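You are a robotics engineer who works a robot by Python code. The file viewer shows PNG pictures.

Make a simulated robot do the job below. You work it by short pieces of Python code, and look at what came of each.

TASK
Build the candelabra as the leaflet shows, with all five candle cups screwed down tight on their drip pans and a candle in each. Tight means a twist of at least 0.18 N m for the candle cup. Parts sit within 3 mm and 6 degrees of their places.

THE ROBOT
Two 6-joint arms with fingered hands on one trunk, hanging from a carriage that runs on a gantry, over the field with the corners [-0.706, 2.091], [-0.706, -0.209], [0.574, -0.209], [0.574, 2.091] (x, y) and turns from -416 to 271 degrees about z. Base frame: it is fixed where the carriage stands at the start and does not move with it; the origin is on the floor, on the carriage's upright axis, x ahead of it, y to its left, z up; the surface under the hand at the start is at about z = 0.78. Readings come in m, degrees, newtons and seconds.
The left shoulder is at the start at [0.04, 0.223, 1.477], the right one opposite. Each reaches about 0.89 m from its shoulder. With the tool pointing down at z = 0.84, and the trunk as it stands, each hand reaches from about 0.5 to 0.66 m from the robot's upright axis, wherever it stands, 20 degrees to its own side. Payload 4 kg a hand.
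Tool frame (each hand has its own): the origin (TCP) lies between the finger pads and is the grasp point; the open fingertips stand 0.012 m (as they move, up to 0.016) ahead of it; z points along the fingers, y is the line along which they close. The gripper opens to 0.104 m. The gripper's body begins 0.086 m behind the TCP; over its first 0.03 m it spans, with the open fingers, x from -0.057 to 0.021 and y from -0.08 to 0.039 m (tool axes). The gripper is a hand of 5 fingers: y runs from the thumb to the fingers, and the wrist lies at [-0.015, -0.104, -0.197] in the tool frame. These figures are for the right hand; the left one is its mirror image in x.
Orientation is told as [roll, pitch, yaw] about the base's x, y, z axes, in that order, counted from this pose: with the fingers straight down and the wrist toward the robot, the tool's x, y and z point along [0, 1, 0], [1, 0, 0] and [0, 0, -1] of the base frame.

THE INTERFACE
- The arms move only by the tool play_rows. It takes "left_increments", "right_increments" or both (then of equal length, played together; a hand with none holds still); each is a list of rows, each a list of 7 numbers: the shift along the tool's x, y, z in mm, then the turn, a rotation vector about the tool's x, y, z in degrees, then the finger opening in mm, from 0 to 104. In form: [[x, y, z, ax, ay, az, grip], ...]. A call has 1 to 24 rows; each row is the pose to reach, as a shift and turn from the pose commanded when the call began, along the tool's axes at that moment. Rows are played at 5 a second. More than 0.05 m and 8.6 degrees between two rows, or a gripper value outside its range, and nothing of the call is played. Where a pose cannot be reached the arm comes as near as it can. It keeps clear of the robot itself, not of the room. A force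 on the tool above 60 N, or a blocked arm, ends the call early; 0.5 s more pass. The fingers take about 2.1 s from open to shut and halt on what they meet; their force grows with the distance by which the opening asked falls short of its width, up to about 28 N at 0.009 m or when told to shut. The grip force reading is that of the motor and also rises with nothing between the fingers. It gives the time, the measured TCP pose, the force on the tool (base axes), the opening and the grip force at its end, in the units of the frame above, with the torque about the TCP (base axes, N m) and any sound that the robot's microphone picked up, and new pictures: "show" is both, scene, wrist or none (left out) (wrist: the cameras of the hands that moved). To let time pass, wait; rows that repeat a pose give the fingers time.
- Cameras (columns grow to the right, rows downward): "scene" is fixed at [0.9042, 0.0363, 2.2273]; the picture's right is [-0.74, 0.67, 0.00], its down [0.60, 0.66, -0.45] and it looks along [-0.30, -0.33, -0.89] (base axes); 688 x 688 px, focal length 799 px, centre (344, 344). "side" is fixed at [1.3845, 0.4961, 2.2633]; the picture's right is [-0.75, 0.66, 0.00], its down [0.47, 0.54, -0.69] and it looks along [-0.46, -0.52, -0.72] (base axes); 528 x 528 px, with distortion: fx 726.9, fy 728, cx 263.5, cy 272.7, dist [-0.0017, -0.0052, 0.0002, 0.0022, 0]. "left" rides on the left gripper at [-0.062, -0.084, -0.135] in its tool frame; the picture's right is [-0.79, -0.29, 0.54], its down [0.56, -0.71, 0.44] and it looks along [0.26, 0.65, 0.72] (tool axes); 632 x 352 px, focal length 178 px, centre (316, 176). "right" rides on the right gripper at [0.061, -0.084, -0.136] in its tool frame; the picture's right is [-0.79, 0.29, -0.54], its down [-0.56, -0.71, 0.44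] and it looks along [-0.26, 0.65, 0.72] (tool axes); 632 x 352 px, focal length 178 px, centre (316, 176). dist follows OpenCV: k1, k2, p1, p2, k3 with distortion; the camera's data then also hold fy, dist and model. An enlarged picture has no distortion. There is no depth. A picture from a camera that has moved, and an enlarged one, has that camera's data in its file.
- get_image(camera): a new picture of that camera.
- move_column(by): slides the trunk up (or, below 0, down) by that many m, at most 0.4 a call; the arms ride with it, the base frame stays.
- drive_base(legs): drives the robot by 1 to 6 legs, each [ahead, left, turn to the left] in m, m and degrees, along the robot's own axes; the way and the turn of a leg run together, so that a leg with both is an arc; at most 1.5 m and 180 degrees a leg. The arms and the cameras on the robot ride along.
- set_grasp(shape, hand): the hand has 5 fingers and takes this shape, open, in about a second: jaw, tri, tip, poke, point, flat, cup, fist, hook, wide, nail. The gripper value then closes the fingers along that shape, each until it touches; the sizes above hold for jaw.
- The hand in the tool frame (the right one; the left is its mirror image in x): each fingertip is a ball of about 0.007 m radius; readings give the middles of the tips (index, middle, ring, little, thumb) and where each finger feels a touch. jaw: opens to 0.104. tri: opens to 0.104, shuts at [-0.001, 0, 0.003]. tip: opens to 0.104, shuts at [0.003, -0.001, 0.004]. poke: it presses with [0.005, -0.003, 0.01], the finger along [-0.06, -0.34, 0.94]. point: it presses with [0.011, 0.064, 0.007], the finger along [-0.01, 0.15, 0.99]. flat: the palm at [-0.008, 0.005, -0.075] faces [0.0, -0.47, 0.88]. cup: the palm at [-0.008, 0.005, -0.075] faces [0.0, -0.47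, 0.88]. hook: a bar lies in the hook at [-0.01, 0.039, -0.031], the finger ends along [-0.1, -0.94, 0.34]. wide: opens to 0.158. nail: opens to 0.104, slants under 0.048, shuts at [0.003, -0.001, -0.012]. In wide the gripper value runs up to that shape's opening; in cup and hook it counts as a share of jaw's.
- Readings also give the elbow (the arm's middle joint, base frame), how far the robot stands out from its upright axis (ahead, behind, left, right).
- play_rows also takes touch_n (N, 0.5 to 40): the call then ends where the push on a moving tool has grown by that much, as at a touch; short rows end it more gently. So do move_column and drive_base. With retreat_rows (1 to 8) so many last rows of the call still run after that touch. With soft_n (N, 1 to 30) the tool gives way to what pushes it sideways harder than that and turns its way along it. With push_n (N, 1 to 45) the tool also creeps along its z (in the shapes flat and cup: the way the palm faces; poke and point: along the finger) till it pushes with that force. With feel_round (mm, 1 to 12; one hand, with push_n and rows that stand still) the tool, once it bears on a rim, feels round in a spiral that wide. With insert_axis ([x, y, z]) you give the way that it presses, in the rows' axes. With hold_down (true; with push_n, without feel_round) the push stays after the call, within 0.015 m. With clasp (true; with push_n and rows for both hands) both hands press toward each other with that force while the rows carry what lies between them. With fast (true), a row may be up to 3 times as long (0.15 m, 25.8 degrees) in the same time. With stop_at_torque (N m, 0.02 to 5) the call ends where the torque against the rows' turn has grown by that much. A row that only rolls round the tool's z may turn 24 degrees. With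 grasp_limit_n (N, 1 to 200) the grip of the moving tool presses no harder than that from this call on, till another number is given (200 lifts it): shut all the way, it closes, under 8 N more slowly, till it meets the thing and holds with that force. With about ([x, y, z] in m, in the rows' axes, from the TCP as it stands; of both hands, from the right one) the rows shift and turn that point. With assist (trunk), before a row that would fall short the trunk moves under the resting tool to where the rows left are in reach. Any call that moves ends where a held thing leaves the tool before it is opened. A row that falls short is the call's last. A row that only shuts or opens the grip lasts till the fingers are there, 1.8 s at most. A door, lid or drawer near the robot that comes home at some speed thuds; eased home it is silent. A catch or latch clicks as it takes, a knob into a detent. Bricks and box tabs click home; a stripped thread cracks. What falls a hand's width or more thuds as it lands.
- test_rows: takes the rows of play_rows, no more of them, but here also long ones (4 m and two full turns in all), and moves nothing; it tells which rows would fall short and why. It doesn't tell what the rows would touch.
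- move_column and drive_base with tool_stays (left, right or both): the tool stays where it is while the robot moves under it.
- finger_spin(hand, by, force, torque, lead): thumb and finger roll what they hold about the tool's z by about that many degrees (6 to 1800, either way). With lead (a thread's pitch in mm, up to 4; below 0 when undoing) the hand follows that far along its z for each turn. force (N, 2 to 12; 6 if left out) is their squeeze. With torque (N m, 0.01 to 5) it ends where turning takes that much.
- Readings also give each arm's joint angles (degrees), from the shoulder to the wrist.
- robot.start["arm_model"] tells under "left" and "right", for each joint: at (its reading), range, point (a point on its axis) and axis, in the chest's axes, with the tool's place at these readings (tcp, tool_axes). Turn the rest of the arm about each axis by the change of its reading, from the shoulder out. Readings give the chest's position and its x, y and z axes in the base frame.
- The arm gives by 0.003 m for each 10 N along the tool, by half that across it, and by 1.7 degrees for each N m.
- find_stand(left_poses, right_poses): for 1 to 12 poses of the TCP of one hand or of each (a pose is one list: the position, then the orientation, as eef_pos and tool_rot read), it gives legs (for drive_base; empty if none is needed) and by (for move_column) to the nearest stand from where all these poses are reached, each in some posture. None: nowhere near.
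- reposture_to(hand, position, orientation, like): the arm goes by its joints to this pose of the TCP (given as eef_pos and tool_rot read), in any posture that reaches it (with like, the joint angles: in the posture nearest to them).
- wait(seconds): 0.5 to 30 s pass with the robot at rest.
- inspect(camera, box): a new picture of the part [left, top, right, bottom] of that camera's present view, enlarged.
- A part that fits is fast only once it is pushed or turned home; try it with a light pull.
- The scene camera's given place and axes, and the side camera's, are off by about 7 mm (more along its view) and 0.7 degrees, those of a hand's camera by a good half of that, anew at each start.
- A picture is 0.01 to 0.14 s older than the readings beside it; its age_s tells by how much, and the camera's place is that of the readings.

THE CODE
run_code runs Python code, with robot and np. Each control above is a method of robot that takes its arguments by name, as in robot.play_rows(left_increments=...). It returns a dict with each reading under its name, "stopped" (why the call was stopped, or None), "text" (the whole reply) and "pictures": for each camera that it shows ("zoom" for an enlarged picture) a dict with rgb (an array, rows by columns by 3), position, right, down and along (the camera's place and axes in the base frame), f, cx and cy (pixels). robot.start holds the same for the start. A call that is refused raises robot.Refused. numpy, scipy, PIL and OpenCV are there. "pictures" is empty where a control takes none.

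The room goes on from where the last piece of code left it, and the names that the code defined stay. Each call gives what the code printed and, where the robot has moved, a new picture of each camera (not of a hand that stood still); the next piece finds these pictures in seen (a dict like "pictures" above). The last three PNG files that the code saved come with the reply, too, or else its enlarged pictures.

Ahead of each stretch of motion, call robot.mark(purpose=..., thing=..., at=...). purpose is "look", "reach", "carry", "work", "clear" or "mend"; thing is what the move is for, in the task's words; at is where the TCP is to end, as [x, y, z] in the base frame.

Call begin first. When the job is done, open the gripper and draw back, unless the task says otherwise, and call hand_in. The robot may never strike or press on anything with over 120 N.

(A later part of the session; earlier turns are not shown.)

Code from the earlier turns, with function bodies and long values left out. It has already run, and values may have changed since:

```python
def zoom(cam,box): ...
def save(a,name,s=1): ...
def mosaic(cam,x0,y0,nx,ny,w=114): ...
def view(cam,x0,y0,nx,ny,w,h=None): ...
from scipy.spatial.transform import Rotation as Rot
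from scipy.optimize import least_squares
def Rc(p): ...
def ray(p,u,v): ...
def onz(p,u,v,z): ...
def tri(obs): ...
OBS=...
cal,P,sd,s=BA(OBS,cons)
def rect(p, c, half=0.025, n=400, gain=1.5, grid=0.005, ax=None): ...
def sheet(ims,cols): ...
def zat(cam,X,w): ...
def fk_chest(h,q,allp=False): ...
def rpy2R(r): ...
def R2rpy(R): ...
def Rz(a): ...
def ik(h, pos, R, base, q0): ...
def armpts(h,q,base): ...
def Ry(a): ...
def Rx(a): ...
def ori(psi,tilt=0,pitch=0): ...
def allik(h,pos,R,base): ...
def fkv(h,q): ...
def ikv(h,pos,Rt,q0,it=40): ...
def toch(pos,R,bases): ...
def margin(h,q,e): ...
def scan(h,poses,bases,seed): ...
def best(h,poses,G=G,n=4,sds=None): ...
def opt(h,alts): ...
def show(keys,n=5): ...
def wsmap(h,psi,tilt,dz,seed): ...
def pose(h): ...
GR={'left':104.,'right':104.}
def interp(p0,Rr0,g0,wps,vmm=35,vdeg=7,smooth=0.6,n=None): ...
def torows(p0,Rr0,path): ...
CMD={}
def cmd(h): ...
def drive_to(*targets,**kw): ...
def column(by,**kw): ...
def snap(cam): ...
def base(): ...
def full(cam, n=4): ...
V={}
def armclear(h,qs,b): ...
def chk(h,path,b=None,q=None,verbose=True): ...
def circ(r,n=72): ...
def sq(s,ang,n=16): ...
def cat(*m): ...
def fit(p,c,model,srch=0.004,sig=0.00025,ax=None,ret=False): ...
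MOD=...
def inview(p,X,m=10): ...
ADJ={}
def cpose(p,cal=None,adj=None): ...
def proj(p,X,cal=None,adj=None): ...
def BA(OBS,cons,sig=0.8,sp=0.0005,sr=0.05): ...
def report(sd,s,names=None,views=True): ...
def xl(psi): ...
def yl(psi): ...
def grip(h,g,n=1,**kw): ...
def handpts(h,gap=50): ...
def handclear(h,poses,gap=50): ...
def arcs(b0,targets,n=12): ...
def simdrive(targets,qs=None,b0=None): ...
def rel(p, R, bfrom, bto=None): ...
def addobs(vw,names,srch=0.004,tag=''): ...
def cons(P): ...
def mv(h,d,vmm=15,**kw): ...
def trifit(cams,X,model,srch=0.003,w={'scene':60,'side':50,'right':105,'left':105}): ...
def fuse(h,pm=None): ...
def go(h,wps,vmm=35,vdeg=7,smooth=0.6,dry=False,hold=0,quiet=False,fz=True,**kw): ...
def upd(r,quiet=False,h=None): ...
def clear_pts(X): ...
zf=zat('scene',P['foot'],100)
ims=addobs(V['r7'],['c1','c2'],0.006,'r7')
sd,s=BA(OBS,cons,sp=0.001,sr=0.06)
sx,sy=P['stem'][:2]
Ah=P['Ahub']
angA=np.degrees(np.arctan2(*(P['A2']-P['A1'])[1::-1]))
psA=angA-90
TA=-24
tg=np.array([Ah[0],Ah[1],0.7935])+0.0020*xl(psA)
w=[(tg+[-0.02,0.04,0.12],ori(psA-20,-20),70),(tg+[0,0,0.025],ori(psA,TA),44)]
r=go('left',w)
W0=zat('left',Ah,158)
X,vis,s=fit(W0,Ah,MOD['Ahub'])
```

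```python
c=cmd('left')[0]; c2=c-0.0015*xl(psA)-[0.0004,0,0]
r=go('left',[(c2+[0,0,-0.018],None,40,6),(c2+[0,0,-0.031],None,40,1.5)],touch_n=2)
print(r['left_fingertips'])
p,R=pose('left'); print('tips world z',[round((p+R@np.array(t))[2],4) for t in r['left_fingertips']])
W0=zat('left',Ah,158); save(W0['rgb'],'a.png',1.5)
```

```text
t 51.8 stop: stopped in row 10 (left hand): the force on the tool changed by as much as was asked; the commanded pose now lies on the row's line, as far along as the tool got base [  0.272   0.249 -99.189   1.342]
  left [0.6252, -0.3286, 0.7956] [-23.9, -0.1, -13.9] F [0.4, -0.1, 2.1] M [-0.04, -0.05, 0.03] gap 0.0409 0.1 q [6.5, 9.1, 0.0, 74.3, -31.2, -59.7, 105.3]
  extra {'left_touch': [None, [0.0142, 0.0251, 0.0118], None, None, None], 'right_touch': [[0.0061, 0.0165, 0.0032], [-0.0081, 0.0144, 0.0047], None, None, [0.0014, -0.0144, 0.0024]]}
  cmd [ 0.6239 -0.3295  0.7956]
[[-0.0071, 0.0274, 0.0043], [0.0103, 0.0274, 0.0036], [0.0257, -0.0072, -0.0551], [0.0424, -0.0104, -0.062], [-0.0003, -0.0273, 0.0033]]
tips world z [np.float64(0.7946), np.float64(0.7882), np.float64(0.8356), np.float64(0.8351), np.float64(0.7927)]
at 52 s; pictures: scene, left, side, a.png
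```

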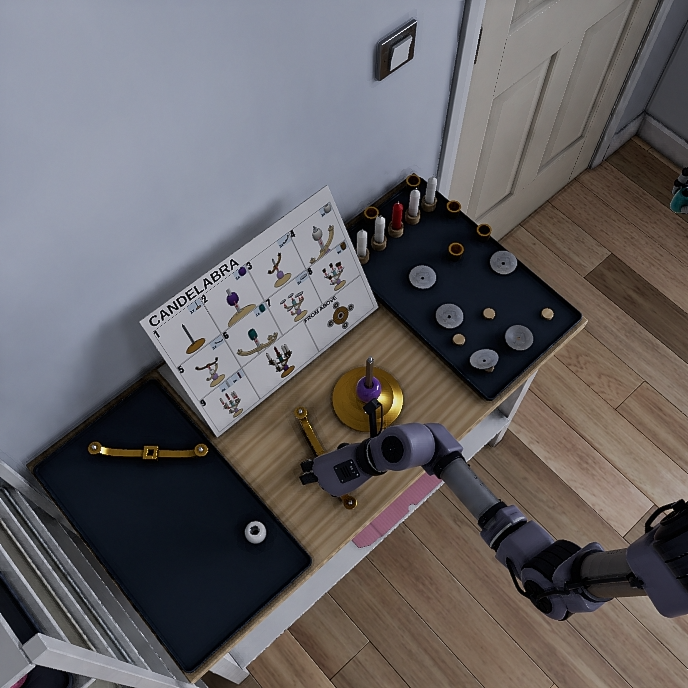

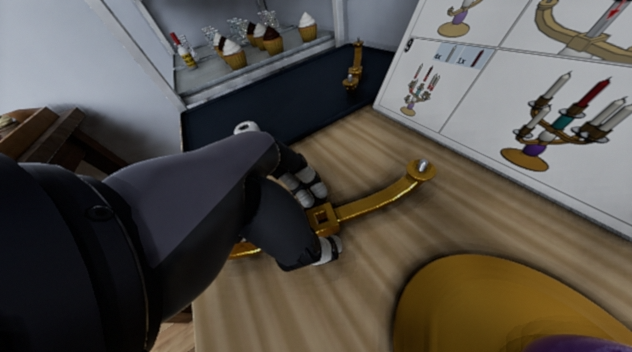

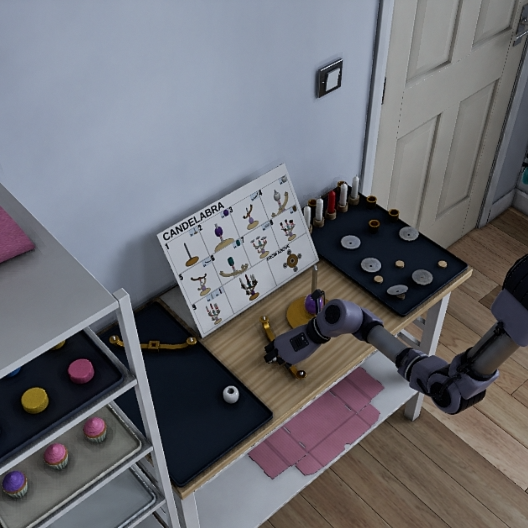

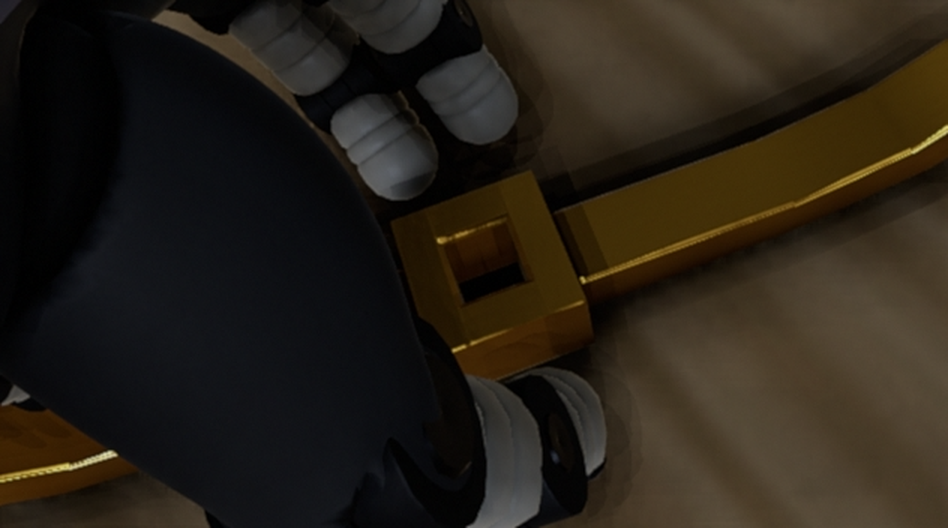

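```python
Wa=view('left',237,132,3,2,79,44); Wa['vid']='l4'
p0,Rr0=cmd('left'); p1=p0+[0,0,0.0004]
r=robot.play_rows(left_increments=torows(p0,Rr0,[(p1,Rr0,10)]*3),grasp_limit_n=15); CMD['left']=(p1,Rr0); GR['left']=10
upd(r,h='left')
r=grip('left',10)
p,R=pose('left'); print('touch world',[None if t is None else (p+R@np.array(t)).round(4) for t in r['left_touch']])
W1=zat('left',Ah,158); save(W1['rgb'],'a.png',1.5)
zs=zat('scene',Ah,114); zd=zat('side',Ah,88)
for n in ('A1','A2'): print(n,P[n],fit(zs,P[n],MOD[n])[::2],fit(zd,P[n],MOD[n])[::2])
save(zs['rgb'],'b.png')
```

```text
t 53.5 stop: None base [  0.272   0.249 -99.189   1.342]
  left [0.625, -0.3283, 0.7956] [-24.0, -0.1, -13.9] F [-0.02, -0.88, 1.49] M [-0.01, 0.0, -0.02] gap 0.0192 10.1 q [6.4, 9.1, 0.0, 74.4, -31.2, -59.6, 105.3]
  extra {'left_touch': [[-0.007, 0.0108, 0.0045], [0.0113, 0.0122, 0.0043], None, None, [0.0002, -0.0143, 0.0028]], 'right_touch': [[0.0071, 0.0157, 0.0036], [-0.0076, 0.0136, 0.004], None, None, [0.0012, -0.014, 0.0026]]}
t 53.8 stop: None base [  0.272   0.249 -99.189   1.342]
  left [0.625, -0.3283, 0.7956] [-23.9, -0.1, -13.9] F [-0.47, -0.46, 1.45] M [-0.02, -0.05, 0.05] gap 0.0192 11.0 q [6.4, 9.1, 0.0, 74.4, -31.2, -59.6, 105.3]
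  extra {'left_touch': [[-0.0073, 0.0111, 0.0044], [0.0118, 0.0121, 0.0044], None, None, [0.0003, -0.0136, 0.003]], 'right_touch': [[0.0064, 0.0161, 0.0025], [-0.0074, 0.014, 0.0043], None, None, [0.0011, -0.014, 0.0034]]}
  tips [[-0.0072, 0.0165, 0.0037], [0.0098, 0.0158, 0.0043], [0.0271, -0.0056, -0.0649], [0.0421, -0.0085, -0.0697], [0.0003, -0.0191, 0.0027]]
touch world [array([ 0.6337, -0.3392,  0.7946]), array([ 0.6389, -0.3225,  0.7868]), None, None, array([ 0.6116, -0.3259,  0.7927])]
A1 [ 0.6008 -0.4247  0.813 ] (array([ 0.6008, -0.4246,  0.813 ]), np.float64(3.110507657659877)) (array([ 0.6008, -0.4247,  0.813 ]), np.float64(2.9742834352045366))
A2 [ 0.6481 -0.2342  0.813 ] (array([ 0.6478, -0.234 ,  0.813 ]), np.float64(3.3968332770363228)) (array([ 0.6477, -0.2344,  0.813 ]), np.float64(3.593248984764959))
at 54 s; pictures: scene, left, side, a.png, b.png
```

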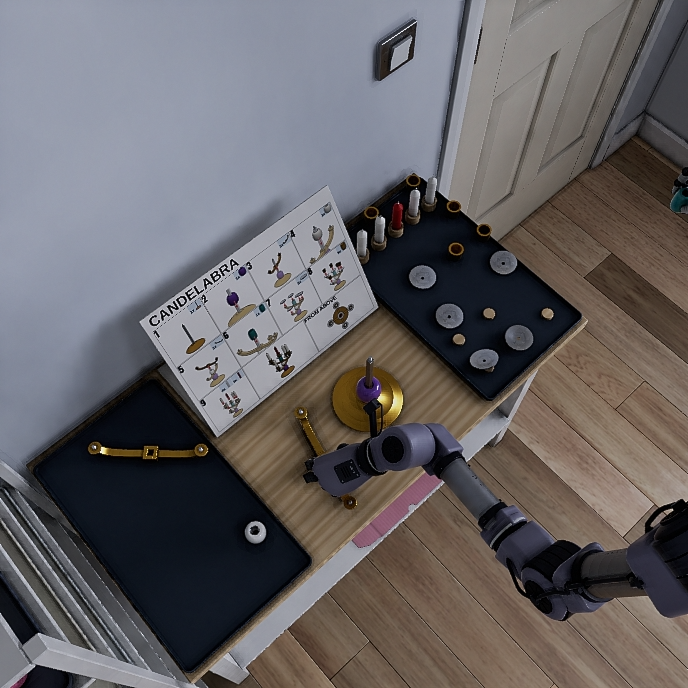

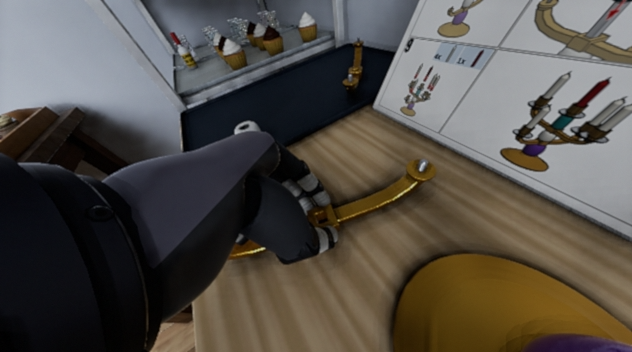

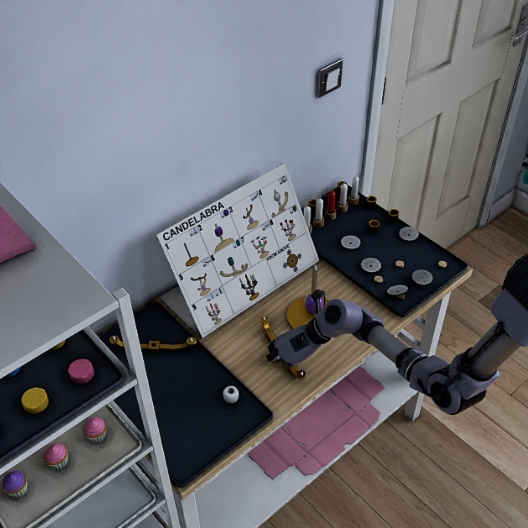

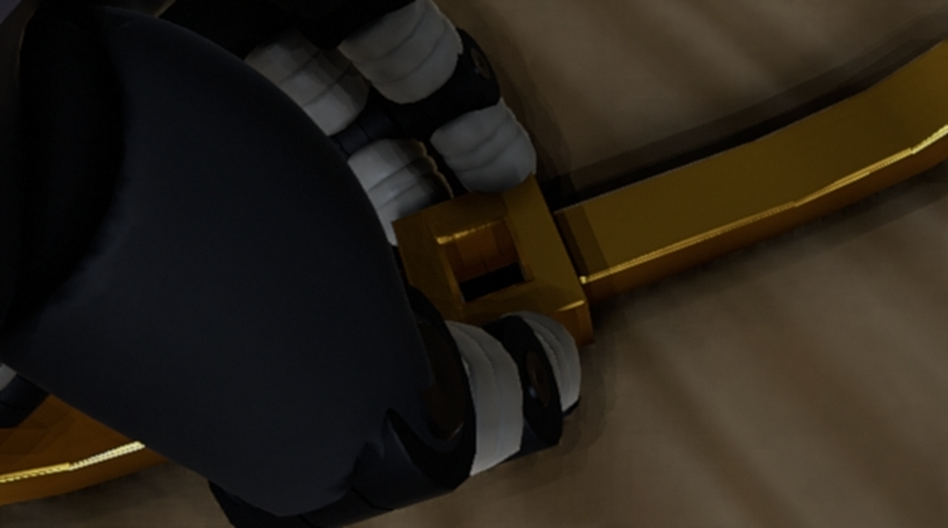

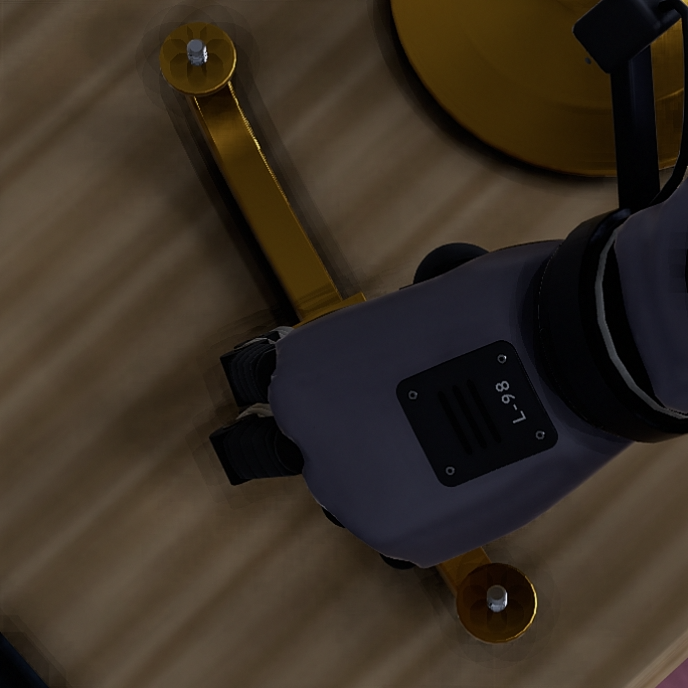

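```python
GRASP_A=dict(pose=cmd('left'),W=zat('left',Ah,105),Wfull=full('left'),hub=Ah.copy(),A1=P['A1'].copy(),A2=P['A2'].copy())
pg,Rg=cmd('left'); hubT=Rg.T@(Ah-pg); print(hubT)
Rp=Rz(9-angA)@Rg; pp_=np.array([sx,sy,1.002])-Rp@hubT
robot.mark(purpose='carry',thing='first arm',at=[sx,sy,0.866])
w=[(pg+[0,0,0.02],None,0,8),(pg+[0,0,0.175],Rz(-25)@Rg),(pg+[-0.04,-0.01,0.215],Rz(-40)@Rg),(pp_,Rp,None,28)]
pth=go('left',w,dry=True)
r=go('left',w)
W2=zat('left',pose('left')[0],105)
save(np.vstack([GRASP_A['W']['rgb'],W2['rgb']]),'a.png')
zs=view('scene',300,290,1,1,140); zd=view('side',260,200,1,1,110); save(zs['rgb'],'b.png'); save(zd['rgb'],'c.png')
```

```text
[0.0014 0.0007 0.003 ]
 chk 15 rows; margins [32, 32, 32, 33, 36, 39, 39, 34, 31, 30, 30, 32, 34, 34, 34] q end [ 18.  15. 107.  21. -81.  32.] max step 8.0 elbow [0.5545 0.0324 1.0346] wrist [ 0.5551 -0.2515  1.1795]
 arm clearance {'wall': 0.37, 'shelf': 0.397, 'leaf': 0.257, 'cand': 0.102, 'table': 0.101}
 hand {'wall': 0.278, 'shelf': 0.343, 'leaf': 0.143, 'cand': 0.011, 'table': 0.0}
t 57.4 stop: None base [  0.272   0.249 -99.189   1.342]
  left [0.4805, -0.3687, 1.0056] [-23.8, -0.2, -81.1] F [-1.0, 1.6, -2.4] M [0.02, 0.01, 0.01] gap 0.0191 15.1 q [17.3, 15.5, 0.0, 107.3, 21.0, -80.7, 32.4]
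  extra {'left_touch': [[-0.0067, 0.0108, 0.0045], [0.0097, 0.01, 0.0035], None, None, [-0.0006, -0.0128, 0.0028]], 'right_touch': [[0.0078, 0.0155, 0.0032], [-0.0077, 0.0147, 0.0047], None, None, [0.0008, -0.0137, 0.0035]]}
  cmd [ 0.4792 -0.369   1.0054]
at 57 s; pictures: scene, left, side, a.png, b.png, c.png
```

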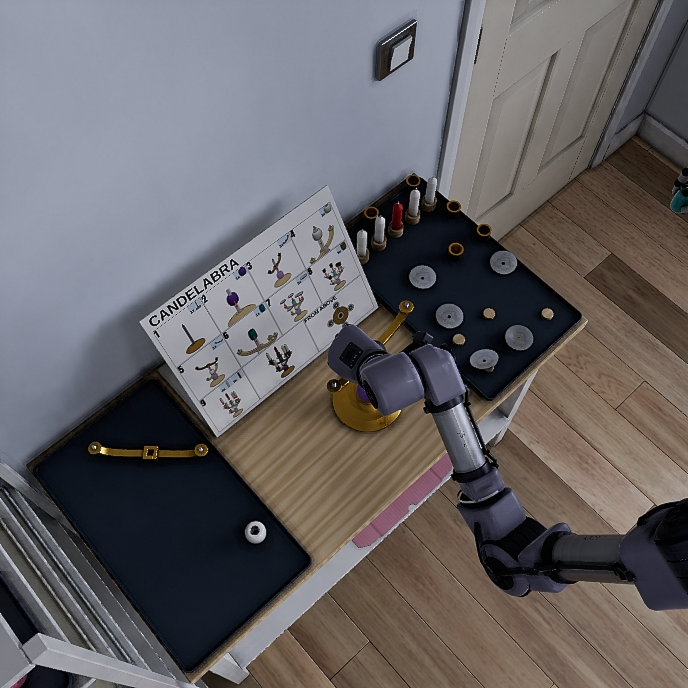

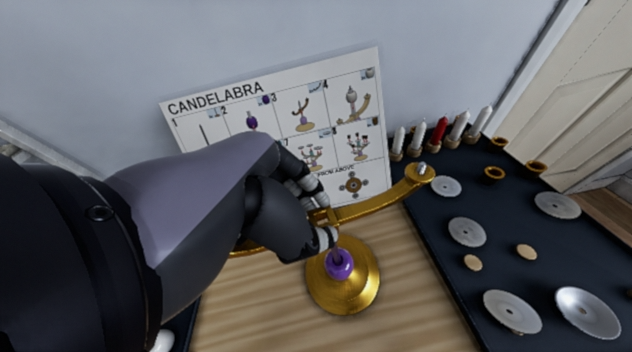

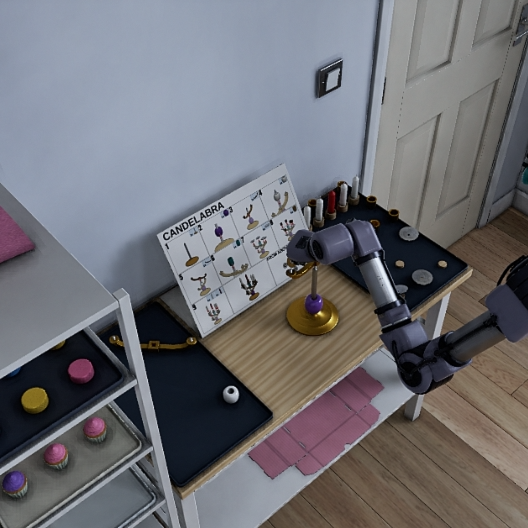

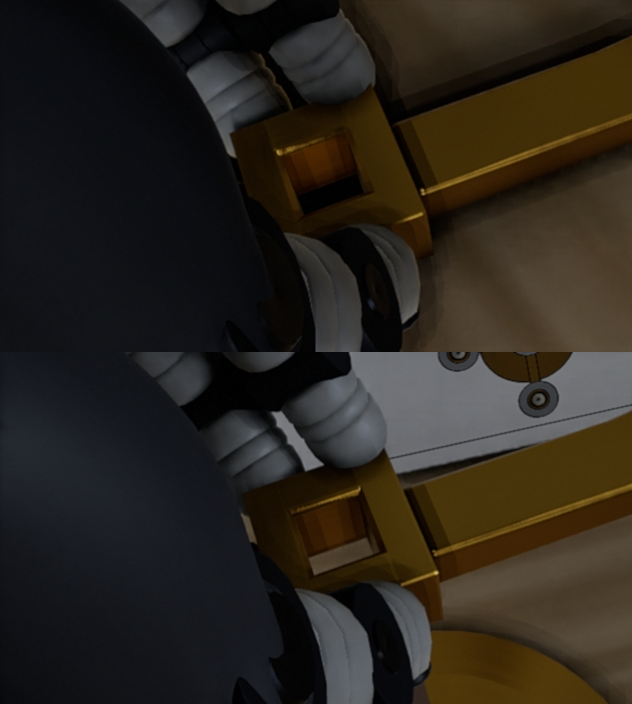

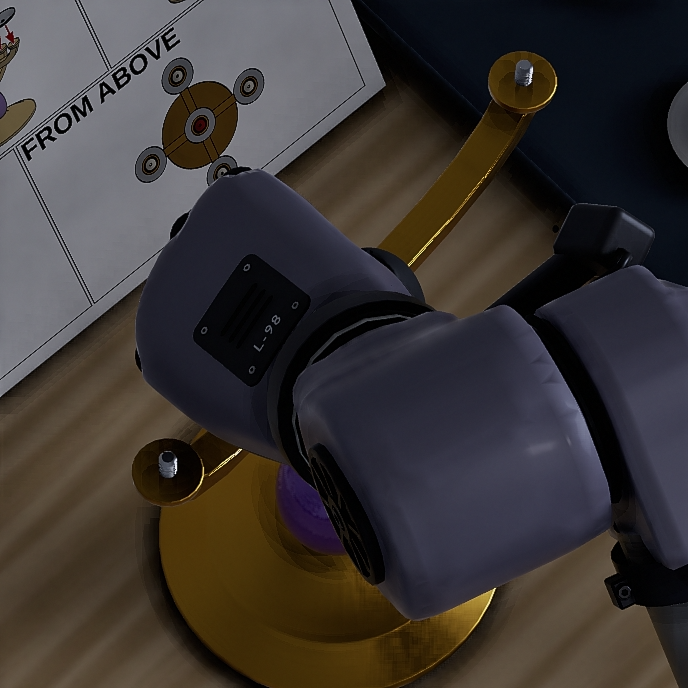

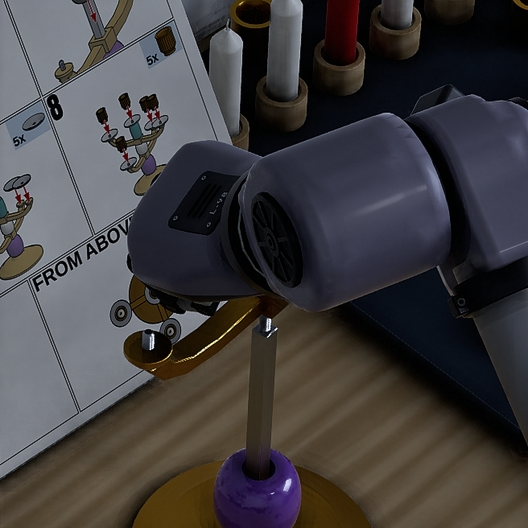

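```python
VID=[100]
def locate(vw,names,srch=0.005,show=False):
    VID[0]+=1; vw['vid']='v%d'%VID[0]; obs=[];ims=[]
    for n in names:
        if not inview(vw,P[n]): continue
        X,vis,s=fit(vw,P[n],MOD[n],srch); obs.append((n,proj(vw,X))); ims.append(vis)
    def f(a):
        adj={vw['vid']:a}; r=list(a[:3]/0.001)+list(a[3:]/np.radians(0.06))
        for n,uv in obs:
            dist=np.linalg.norm(P[n]-vw['position']); r+=list((proj(vw,P[n],None,adj)-uv)/np.hypot(0.6,0.0002*vw['f']/dist))
        return np.array(r)
    s=least_squares(f,np.zeros(6),x_scale=1e-3,loss='soft_l1'); ADJ[vw['vid']]=s.x
    sd_=np.sqrt(np.diag(np.linalg.inv(s.jac.T@s.jac)))
    print(' located',(s.x[:3]*1000).round(2),np.degrees(s.x[3:]).round(3),'sd',(sd_[:3]*1000).round(2),{n:round(float(np.linalg.norm(proj(vw,P[n])-uv)),1) for n,uv in obs})
    return ims
LA=np.linalg.norm(P['A1']-P['A2'])/2; HS=P['A1'][2]-P['Ahub'][2]; print(LA,HS)
def armfit(hub,ang,views):
    # views: list of (picture, [features]) ; features '+','-','h'
    loc={'+':np.array([LA,0,HS]),'-':np.array([-LA,0,HS]),'h':np.zeros(3)}; obs=[];ims=[]
    for vw,fs in views:
        for f_ in fs:
            X0=hub+Rz(ang)@loc[f_]
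            X,vis,s=fit(vw,X0,circ(.012) if f_!='h' else cat(sq(.0245,ang),sq(.0118,ang)),0.004); obs.append((vw,f_,proj(vw,X))); ims.append(vis); print('  ',vw['cam'],f_,((X-X0)*1000).round(2),round(s,1))
    def Rm(x): return Rz(ang)@Rot.from_rotvec(x[3:]).as_matrix()
    def f(x):
        r=list(x[3:5]/np.radians(3))
        for vw,f_,uv in obs:
            X=x[:3]+Rm(x)@loc[f_]; r+=list((proj(vw,X)-uv)/np.hypot(0.6,0.00015*vw['f']/np.linalg.norm(X-vw['position'])))
        return np.array(r)
    s=least_squares(f,np.r_[hub,0,0,0],x_scale=1e-3); sd_=np.sqrt(np.diag(np.linalg.inv(s.jac.T@s.jac)))
    print(' hub',s.x[:3],'rot(bar,across,z)',np.degrees(s.x[3:]).round(2),'sd',(sd_[:3]*1000).round(2),np.degrees(sd_[3:]).round(2),'cost',round(s.cost,1))
    return s.x[:3],Rm(s.x),ims
vl=full('left'); ims=locate(vl,['p1','p2','p3','p4','k1','k3','c1','c2','foot'])
zs=view('scene',310,290,1,1,114); zd=view('side',270,210,1,1,88)
hb,Ra_,ims2=armfit(np.array([sx,sy,1.002]),9,[(zs,'+-'),(zd,'+'),(vl,'-h')]); print(sx,sy)
save(sheet(ims2+ims,5),'a.png')
```

```text
0.0981339192938993 0.020363745498641728
 located [ 2.7   0.48 -0.59] [ 0.028 -0.069 -0.064] sd [0.54 0.49 0.52] {'p1': 0.2, 'p2': 0.2, 'p3': 0.1, 'p4': 0.4, 'k1': 0.4, 'k3': 0.3, 'c1': 0.4, 'c2': 0.1, 'foot': 1.2}
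   scene + [-0.26 -0.46  0.  ] 3.8
   scene - [3.29 2.89 0.  ] 3.9
   side + [-1.57 -2.03  0.  ] 3.7
   left - [4.3  3.86 0.  ] 2.5
   left h [1.4  1.23 0.  ] 2.8
 hub [ 0.4804 -0.369   1.0011] rot(bar,across,z) [ 0.32 -2.56  0.04] sd [0.16 0.3  0.36] [0.72 0.12 0.08] cost 5.7
0.47872767653088205 -0.3697959000905852
at 57 s; pictures: a.png
```

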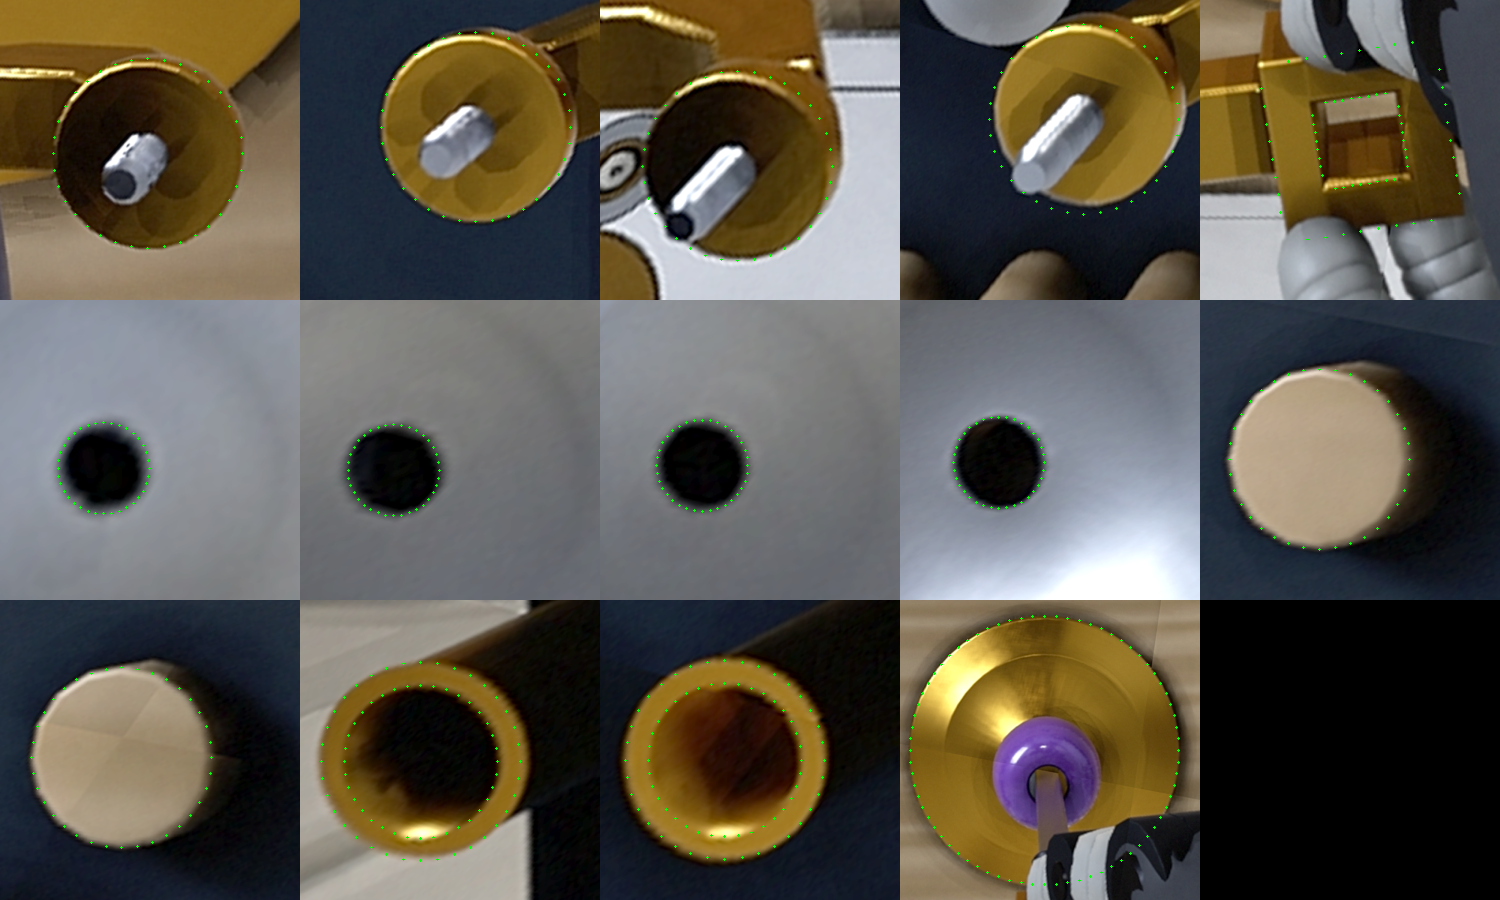

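```python
def armfit(hub,Rarm,views,it=2):
    loc={'+':np.array([LA,0,HS]),'-':np.array([-LA,0,HS]),'h':np.zeros(3)}
    for k in range(it):
        obs=[];ims=[]
        for vw,fs in views:
            for f_ in fs:
                X0=hub+Rarm@loc[f_]
                X,vis,s=fit(vw,X0,circ(.012) if f_!='h' else cat(sq(.0245,0),sq(.0116,0)),0.005 if k==0 else 0.002,ax=(Rarm[:,0],Rarm[:,1])); obs.append((vw,f_,proj(vw,X))); ims.append(vis)
                if k==it-1: print('  ',vw['cam'],f_,((X-X0)*1000).round(2),round(s,1))
        def Rm(x): return Rarm@Rot.from_rotvec(x[3:]).as_matrix()
        def f(x):
            r=list(x[3:5]/np.radians(3))
            for vw,f_,uv in obs:
                X=x[:3]+Rm(x)@loc[f_]; r+=list((proj(vw,X)-uv)/np.hypot(0.6,0.00015*vw['f']/np.linalg.norm(X-vw['position'])))
            return np.array(r)
        s=least_squares(f,np.r_[hub,0,0,0],x_scale=1e-3); sd_=np.sqrt(np.diag(np.linalg.inv(s.jac.T@s.jac)))
        hub,Rarm=s.x[:3],Rm(s.x)
    print(' hub',hub,'yaw,pitch,roll',Rot.from_matrix(Rarm).as_euler('ZYX',degrees=True).round(2),'sd',(sd_[:3]*1000).round(2),np.degrees(sd_[3:]).round(2),'cost',round(s.cost,1))
    return hub,Rarm,ims
hb,Ra_,ims2=armfit(hb,Ra_,[(zs,'+-'),(zd,'+'),(vl,'-h')])
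def retarget(h,X,Rnow,Xt,Rt):
    p,R=cmd(h); D=Rt@Rnow.T
    return np.array(Xt)+D@(p-X),D@R
pt,Rt=retarget('left',hb,Ra_,[sx,sy,0.9875],Rz(9)); print(pt,R2rpy(Rt))
r=go('left',[(pt,Rt)],vmm=10,fz=False)
vl=full('left'); ims=locate(vl,['p1','p2','p3','p4','k1','k3','c1','c2','foot'])
zs=view('scene',310,290,1,1,114); zd=view('side',270,210,1,1,88)
hb,Ra_,ims2=armfit(np.array([sx,sy,0.9875]),Rz(9),[(zs,'+-'),(zd,'+'),(vl,'-h')]); print(sx,sy)
save(sheet(ims2,5),'a.png'); save(zd['rgb'],'b.png')
```

```text
scene + [0.02 0.06 0.  ] 3.9
   scene - [-0.09  0.19  0.  ] 4.4
   side + [-0.04 -0.15 -0.01] 4.1
   left - [ 0.12 -0.07  0.  ] 3.9
   left h [-0.06 -0.01 -0.  ] 2.8
 hub [ 0.4802 -0.3686  1.001 ] yaw,pitch,roll [ 8.94 -2.61  1.37] sd [0.16 0.3  0.36] [0.72 0.12 0.08] cost 0.9
[ 0.478 -0.37   0.992] [-26.5427  -1.4    -81.0016]
t 58.6 stop: None base [  0.272   0.249 -99.189   1.342]
  left [0.4782, -0.3683, 0.9921] [-26.4, -1.2, -81.0] F [-0.8, 0.1, -2.4] M [-0.01, 0.01, -0.01] gap 0.0191 14.7 q [14.9, 16.2, 0.0, 106.6, 23.0, -75.6, 33.0]
  extra {'left_touch': [[-0.0062, 0.0112, 0.0048], [0.01, 0.0108, 0.0028], None, None, [0.0007, -0.0127, 0.0033]], 'right_touch': [[0.0055, 0.0158, 0.003], [-0.008, 0.0152, 0.0051], None, None, [-0.0001, -0.0142, 0.0019]]}
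  cmd [ 0.478 -0.37   0.992]
 located [ 1.67  1.   -0.31] [ 0.053 -0.087 -0.039] sd [0.54 0.56 0.54] {'p1': 0.3, 'p2': 0.2, 'p3': 0.1, 'p4': 0.6, 'k1': 0.4, 'k3': 0.2, 'c1': 0.5, 'c2': 0.1, 'foot': 1.2}
   scene + [-0.06  0.02 -0.  ] 3.5
   scene - [-0.3   0.22  0.  ] 4.4
   side + [-0.01 -0.14 -0.  ] 4.6
   left - [ 0.14 -0.01  0.  ] 3.8
   left h [-0.03 -0.   -0.  ] 2.7
 hub [ 0.4779 -0.3683  0.9875] yaw,pitch,roll [ 9.05 -0.56  0.73] sd [0.16 0.31 0.37] [0.73 0.13 0.08] cost 1.6
0.47872767653088205 -0.3697959000905852
at 59 s; pictures: scene, left, side, a.png, b.png
```

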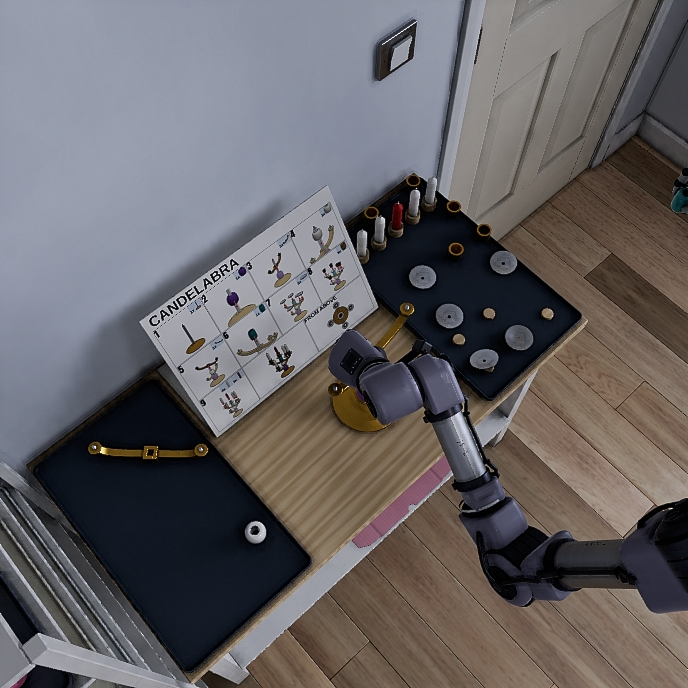

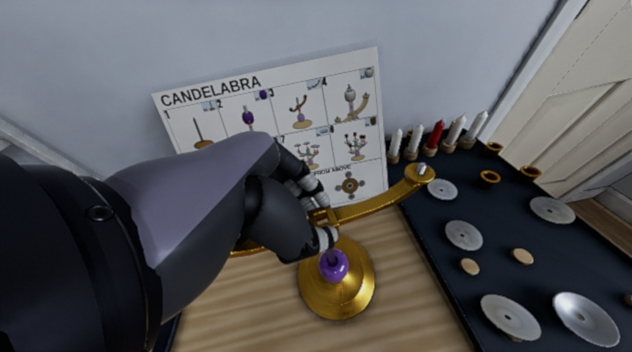

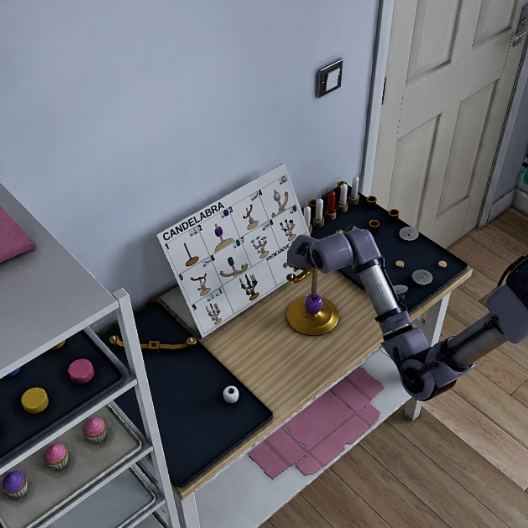

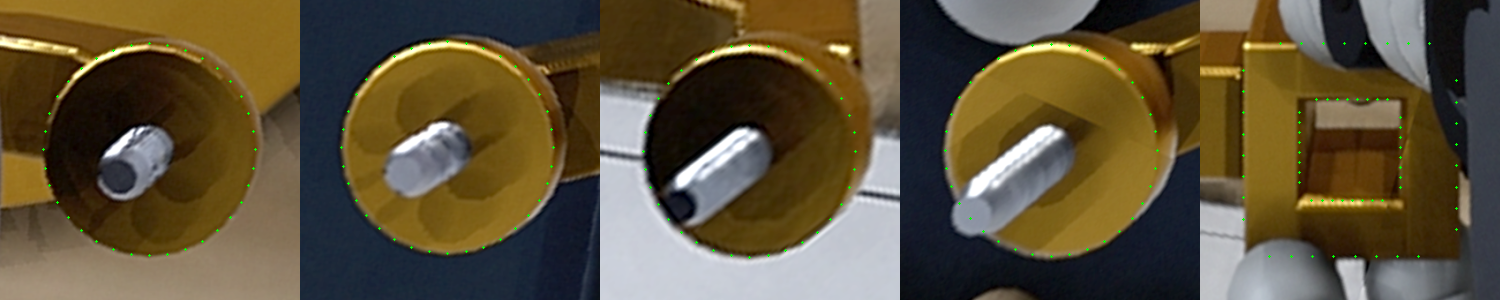

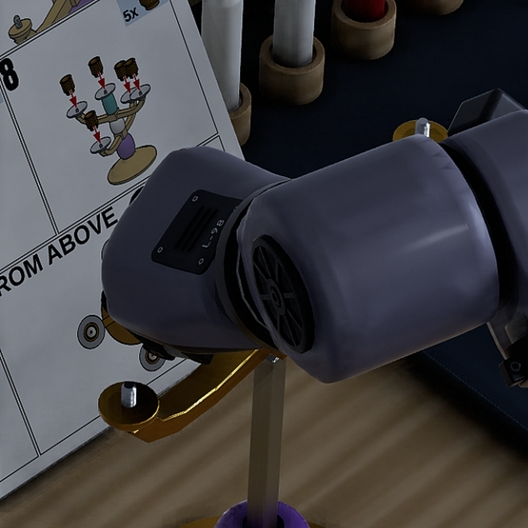

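```python
pt,Rt=retarget('left',hb,Ra_,[sx,sy,0.9755],Rz(9)); c=cmd('left')[0]
r=go('left',[([pt[0],pt[1],c[2]-0.003],Rt),(pt,Rt)],vmm=5,fz=False,touch_n=2.5)
def measA(z,ang=9,vs=(('+-'),('+'),('-h')),lm=('p1','p2','p3','p4','k1','k3','c1','c2','foot'),h='left'):
    global vl,zs,zd
    vl=full(h); ims=locate(vl,lm)
    zs=zat('scene',[sx,sy,z+0.02],130); zd=zat('side',[sx,sy,z+0.02],100)
    return armfit(np.array([sx,sy,z]),Rz(ang),[(zs,vs[0]),(zd,vs[1]),(vl,vs[2])])
hb,Ra_,ims2=measA(0.9755); print(sx,sy)
W2=zat('left',hb,79)
save(sheet(ims2,5),'a.png'); save(np.clip(W2['rgb']*1.8,0,255),'b.png',1.5)
```

```text
t 59.9 stop: None base [  0.272   0.249 -99.189   1.342]
  left [0.4794, -0.3698, 0.9802] [-27.0, -1.8, -81.0] F [-0.4, 0.5, -2.6] M [0.0, -0.01, -0.02] gap 0.0191 14.7 q [14.0, 16.3, 0.0, 105.1, 23.5, -72.6, 32.4]
  extra {'left_touch': [[-0.0062, 0.0111, 0.0052], [0.0108, 0.0112, 0.0029], None, None, [-0.0002, -0.0133, 0.003]], 'right_touch': [[0.0061, 0.016, 0.0028], [-0.0075, 0.015, 0.0053], None, None, [0.0012, -0.0134, 0.0027]]}
  cmd [ 0.4789 -0.3714  0.98  ]
 located [ 0.11  1.45 -0.31] [ 0.06  -0.027 -0.05 ] sd [0.38 0.57 0.42] {'p1': 0.2, 'p2': 0.2, 'p3': 0.2, 'p4': 0.5, 'k1': 0.4, 'k3': 0.3, 'c1': 0.5, 'c2': 0.2, 'foot': 1.3}
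   scene + [0.06 0.15 0.  ] 3.6
   scene - [0.06 0.18 0.  ] 4.6
   side + [-0.04 -0.3  -0.  ] 4.3
   left - [ 0.01 -0.06 -0.  ] 3.9
   left h [-0.11  0.01  0.  ] 2.7
 hub [ 0.4784 -0.3704  0.9753] yaw,pitch,roll [ 8.99 -0.01  0.13] sd [0.17 0.32 0.38] [0.75 0.14 0.08] cost 1.0
0.47872767653088205 -0.3697959000905852
at 60 s; pictures: scene, left, side, a.png, b.png
```

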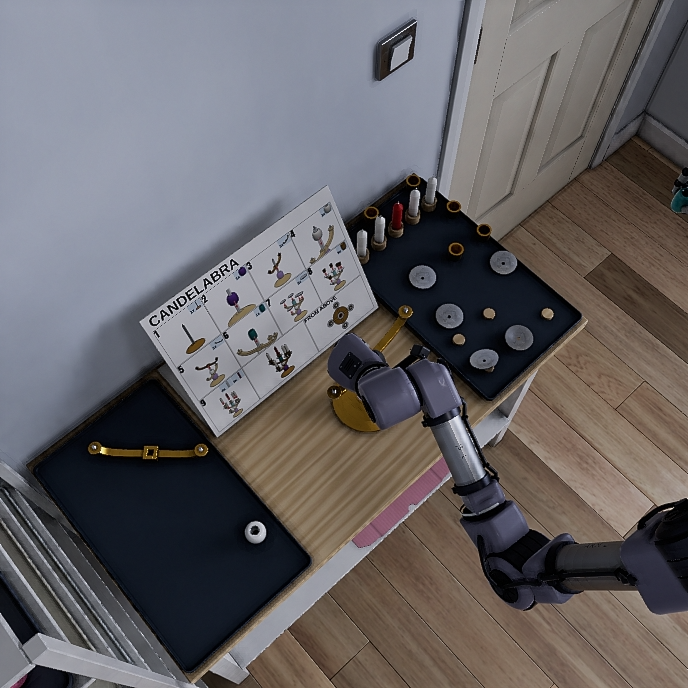

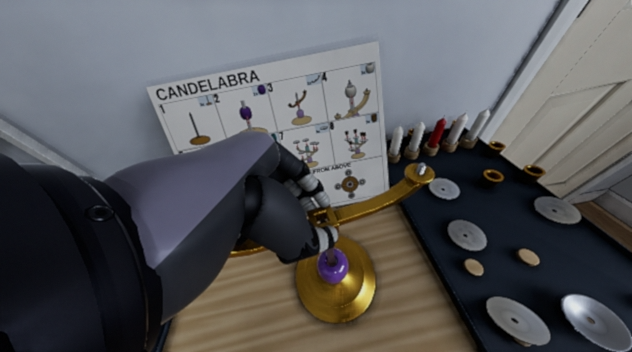

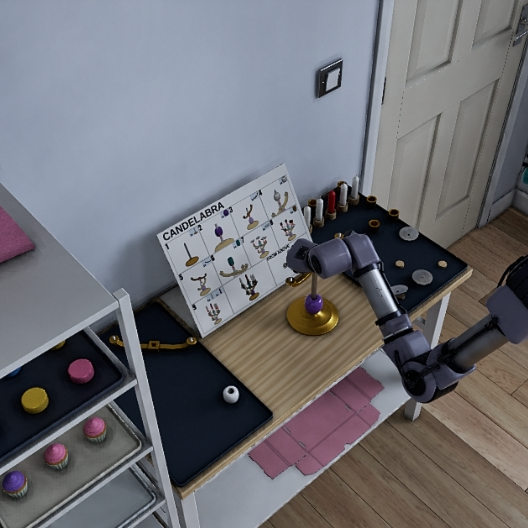

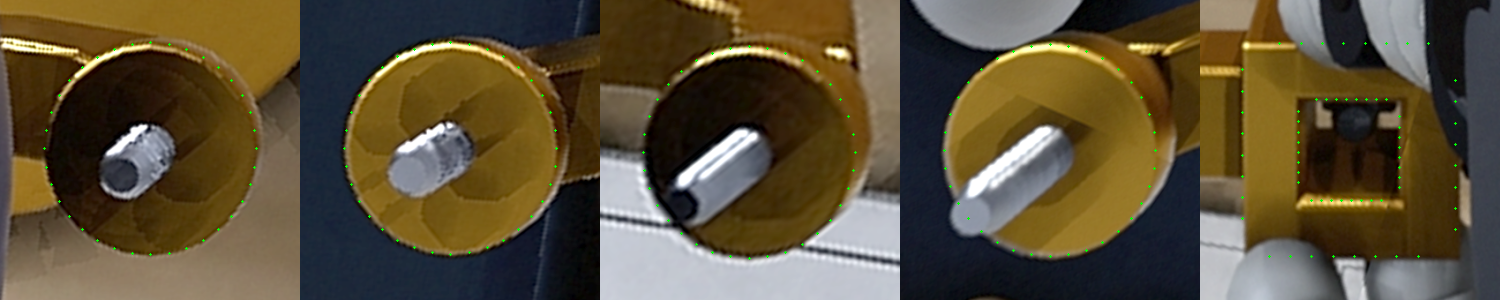

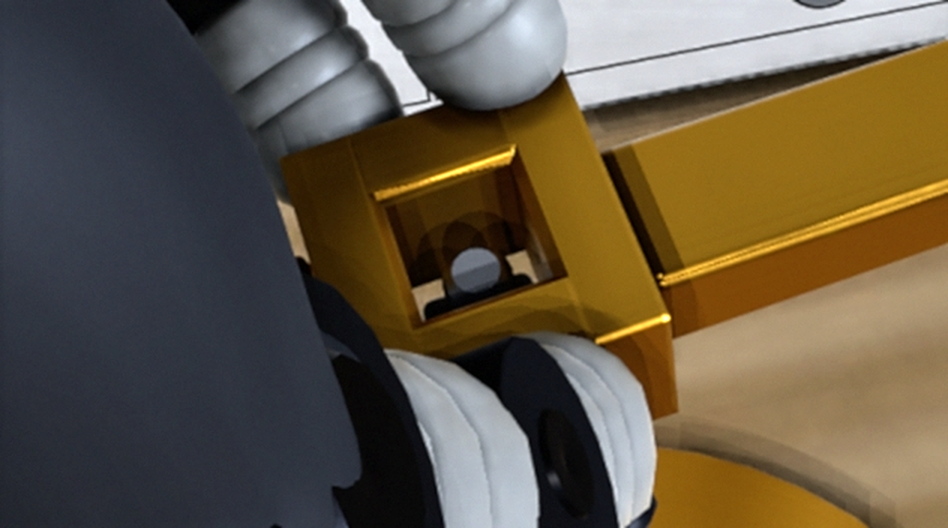

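```python
c=cmd('left')[0]+[0.0002,0.0004,0]
r=go('left',[(c+[0,0,-0.008],None,None,2),(c+[0,0,-0.103],None,None,9),(c+[0,0,-0.116],None,None,2)],fz=False,touch_n=3)
save(zat('side',[sx,sy,0.88],140)['rgb'],'b.png')
```

```text
t 61.7 stop: stopped in row 6 (left hand): the force on the tool changed by as much as was asked; the commanded pose now lies on the row's line, as far along as the tool got base [  0.272   0.249 -99.189   1.342]
  left [0.4787, -0.3708, 0.9734] [-27.1, -1.9, -81.0] F [1.0, -1.1, -2.4] M [-0.03, -0.02, -0.04] gap 0.0164 15.1 q [13.6, 15.9, 0.0, 104.4, 23.2, -71.5, 31.9]
  extra {'left_touch': [[-0.0056, 0.0117, 0.0097], [0.0097, 0.0132, 0.0046], None, None, [0.0, -0.0126, 0.0044]], 'right_touch': [[0.0073, 0.0163, 0.0031], [-0.0079, 0.0139, 0.0045], None, None, [0.0021, -0.0142, 0.0029]]}
  cmd [ 0.479  -0.3711  0.9734]
at 62 s; pictures: scene, left, side, b.png
```

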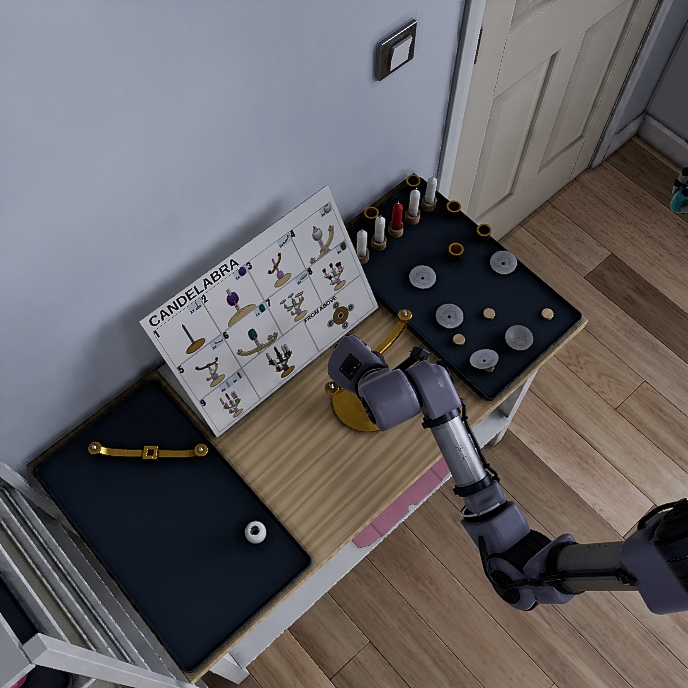

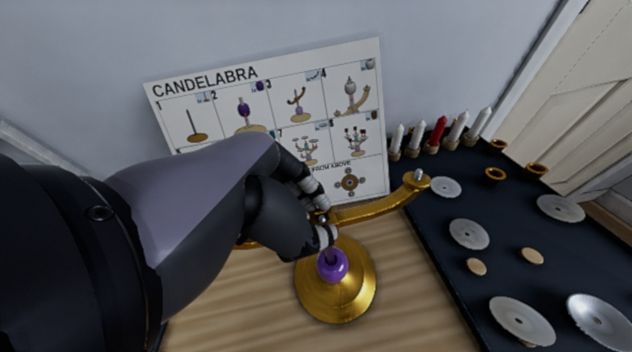

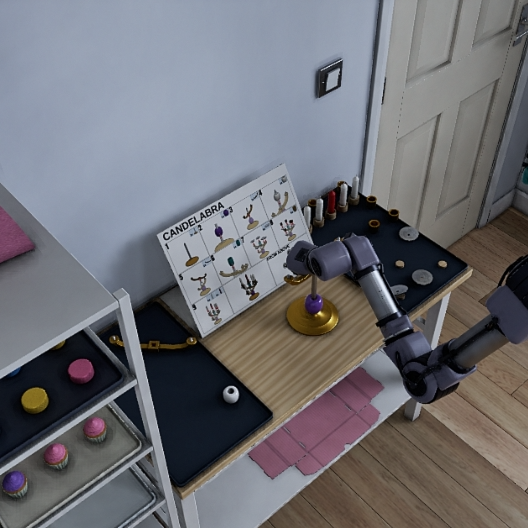

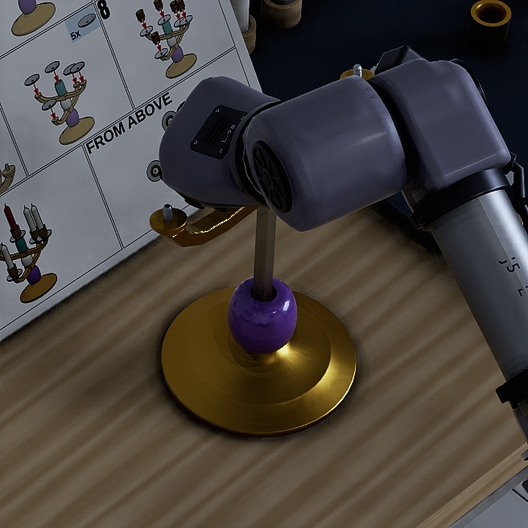

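```python
W2=zat('left',hb,105); save(np.clip(W2['rgb']*1.8,0,255),'b.png',2)
vl=full('left'); ims=locate(vl,('p1','p2','p3','p4','k1','k3','c1','c2'))
zs=zat('scene',[sx,sy,0.99],130); zd=zat('side',[sx,sy,0.99],100)
for roll in (20,):
    hb2,Ra2,ims2=armfit(np.array([sx,sy-0.002,0.972]),Rz(9)@Rx(roll),[(zs,'+-'),(zd,'+'),(vl,'-h')],it=3)
save(sheet(ims2,5),'a.png'); save(np.hstack([zs['rgb'][:528],zd['rgb']]),'c.png',1.4)
print(fit(vl,P['foot'],MOD['foot'])[0],fit(zat('side',P['foot'],88),P['foot'],MOD['foot'])[0],P['foot'])
```

```text
located [ 2.51  0.73 -1.14] [ 0.041 -0.05   0.048] sd [0.45 0.5  0.56] {'p1': 0.1, 'p2': 0.2, 'p3': 0.3, 'p4': 0.4, 'k1': 0.4, 'k3': 0.2, 'c1': 0.3, 'c2': 0.2}
   scene + [-0.19 -0.33 -0.17] 2.2
   scene - [ 1.72 -1.4  -0.77] 0.8
   side + [0.41 0.71 0.36] 2.1
   left - [1.41 2.25 1.15] 0.9
   left h [-0.73 -0.51 -0.25] 1.6
 hub [ 0.4776 -0.3739  0.9673] yaw,pitch,roll [11.35 -4.83 24.92] sd [0.17 0.43 0.51] [1.13 0.11 0.11] cost 28.9
[ 0.479  -0.3699  0.7818] [ 0.4785 -0.37    0.7818] [ 0.4785 -0.37    0.7818]
at 62 s; pictures: b.png, a.png, c.png
```

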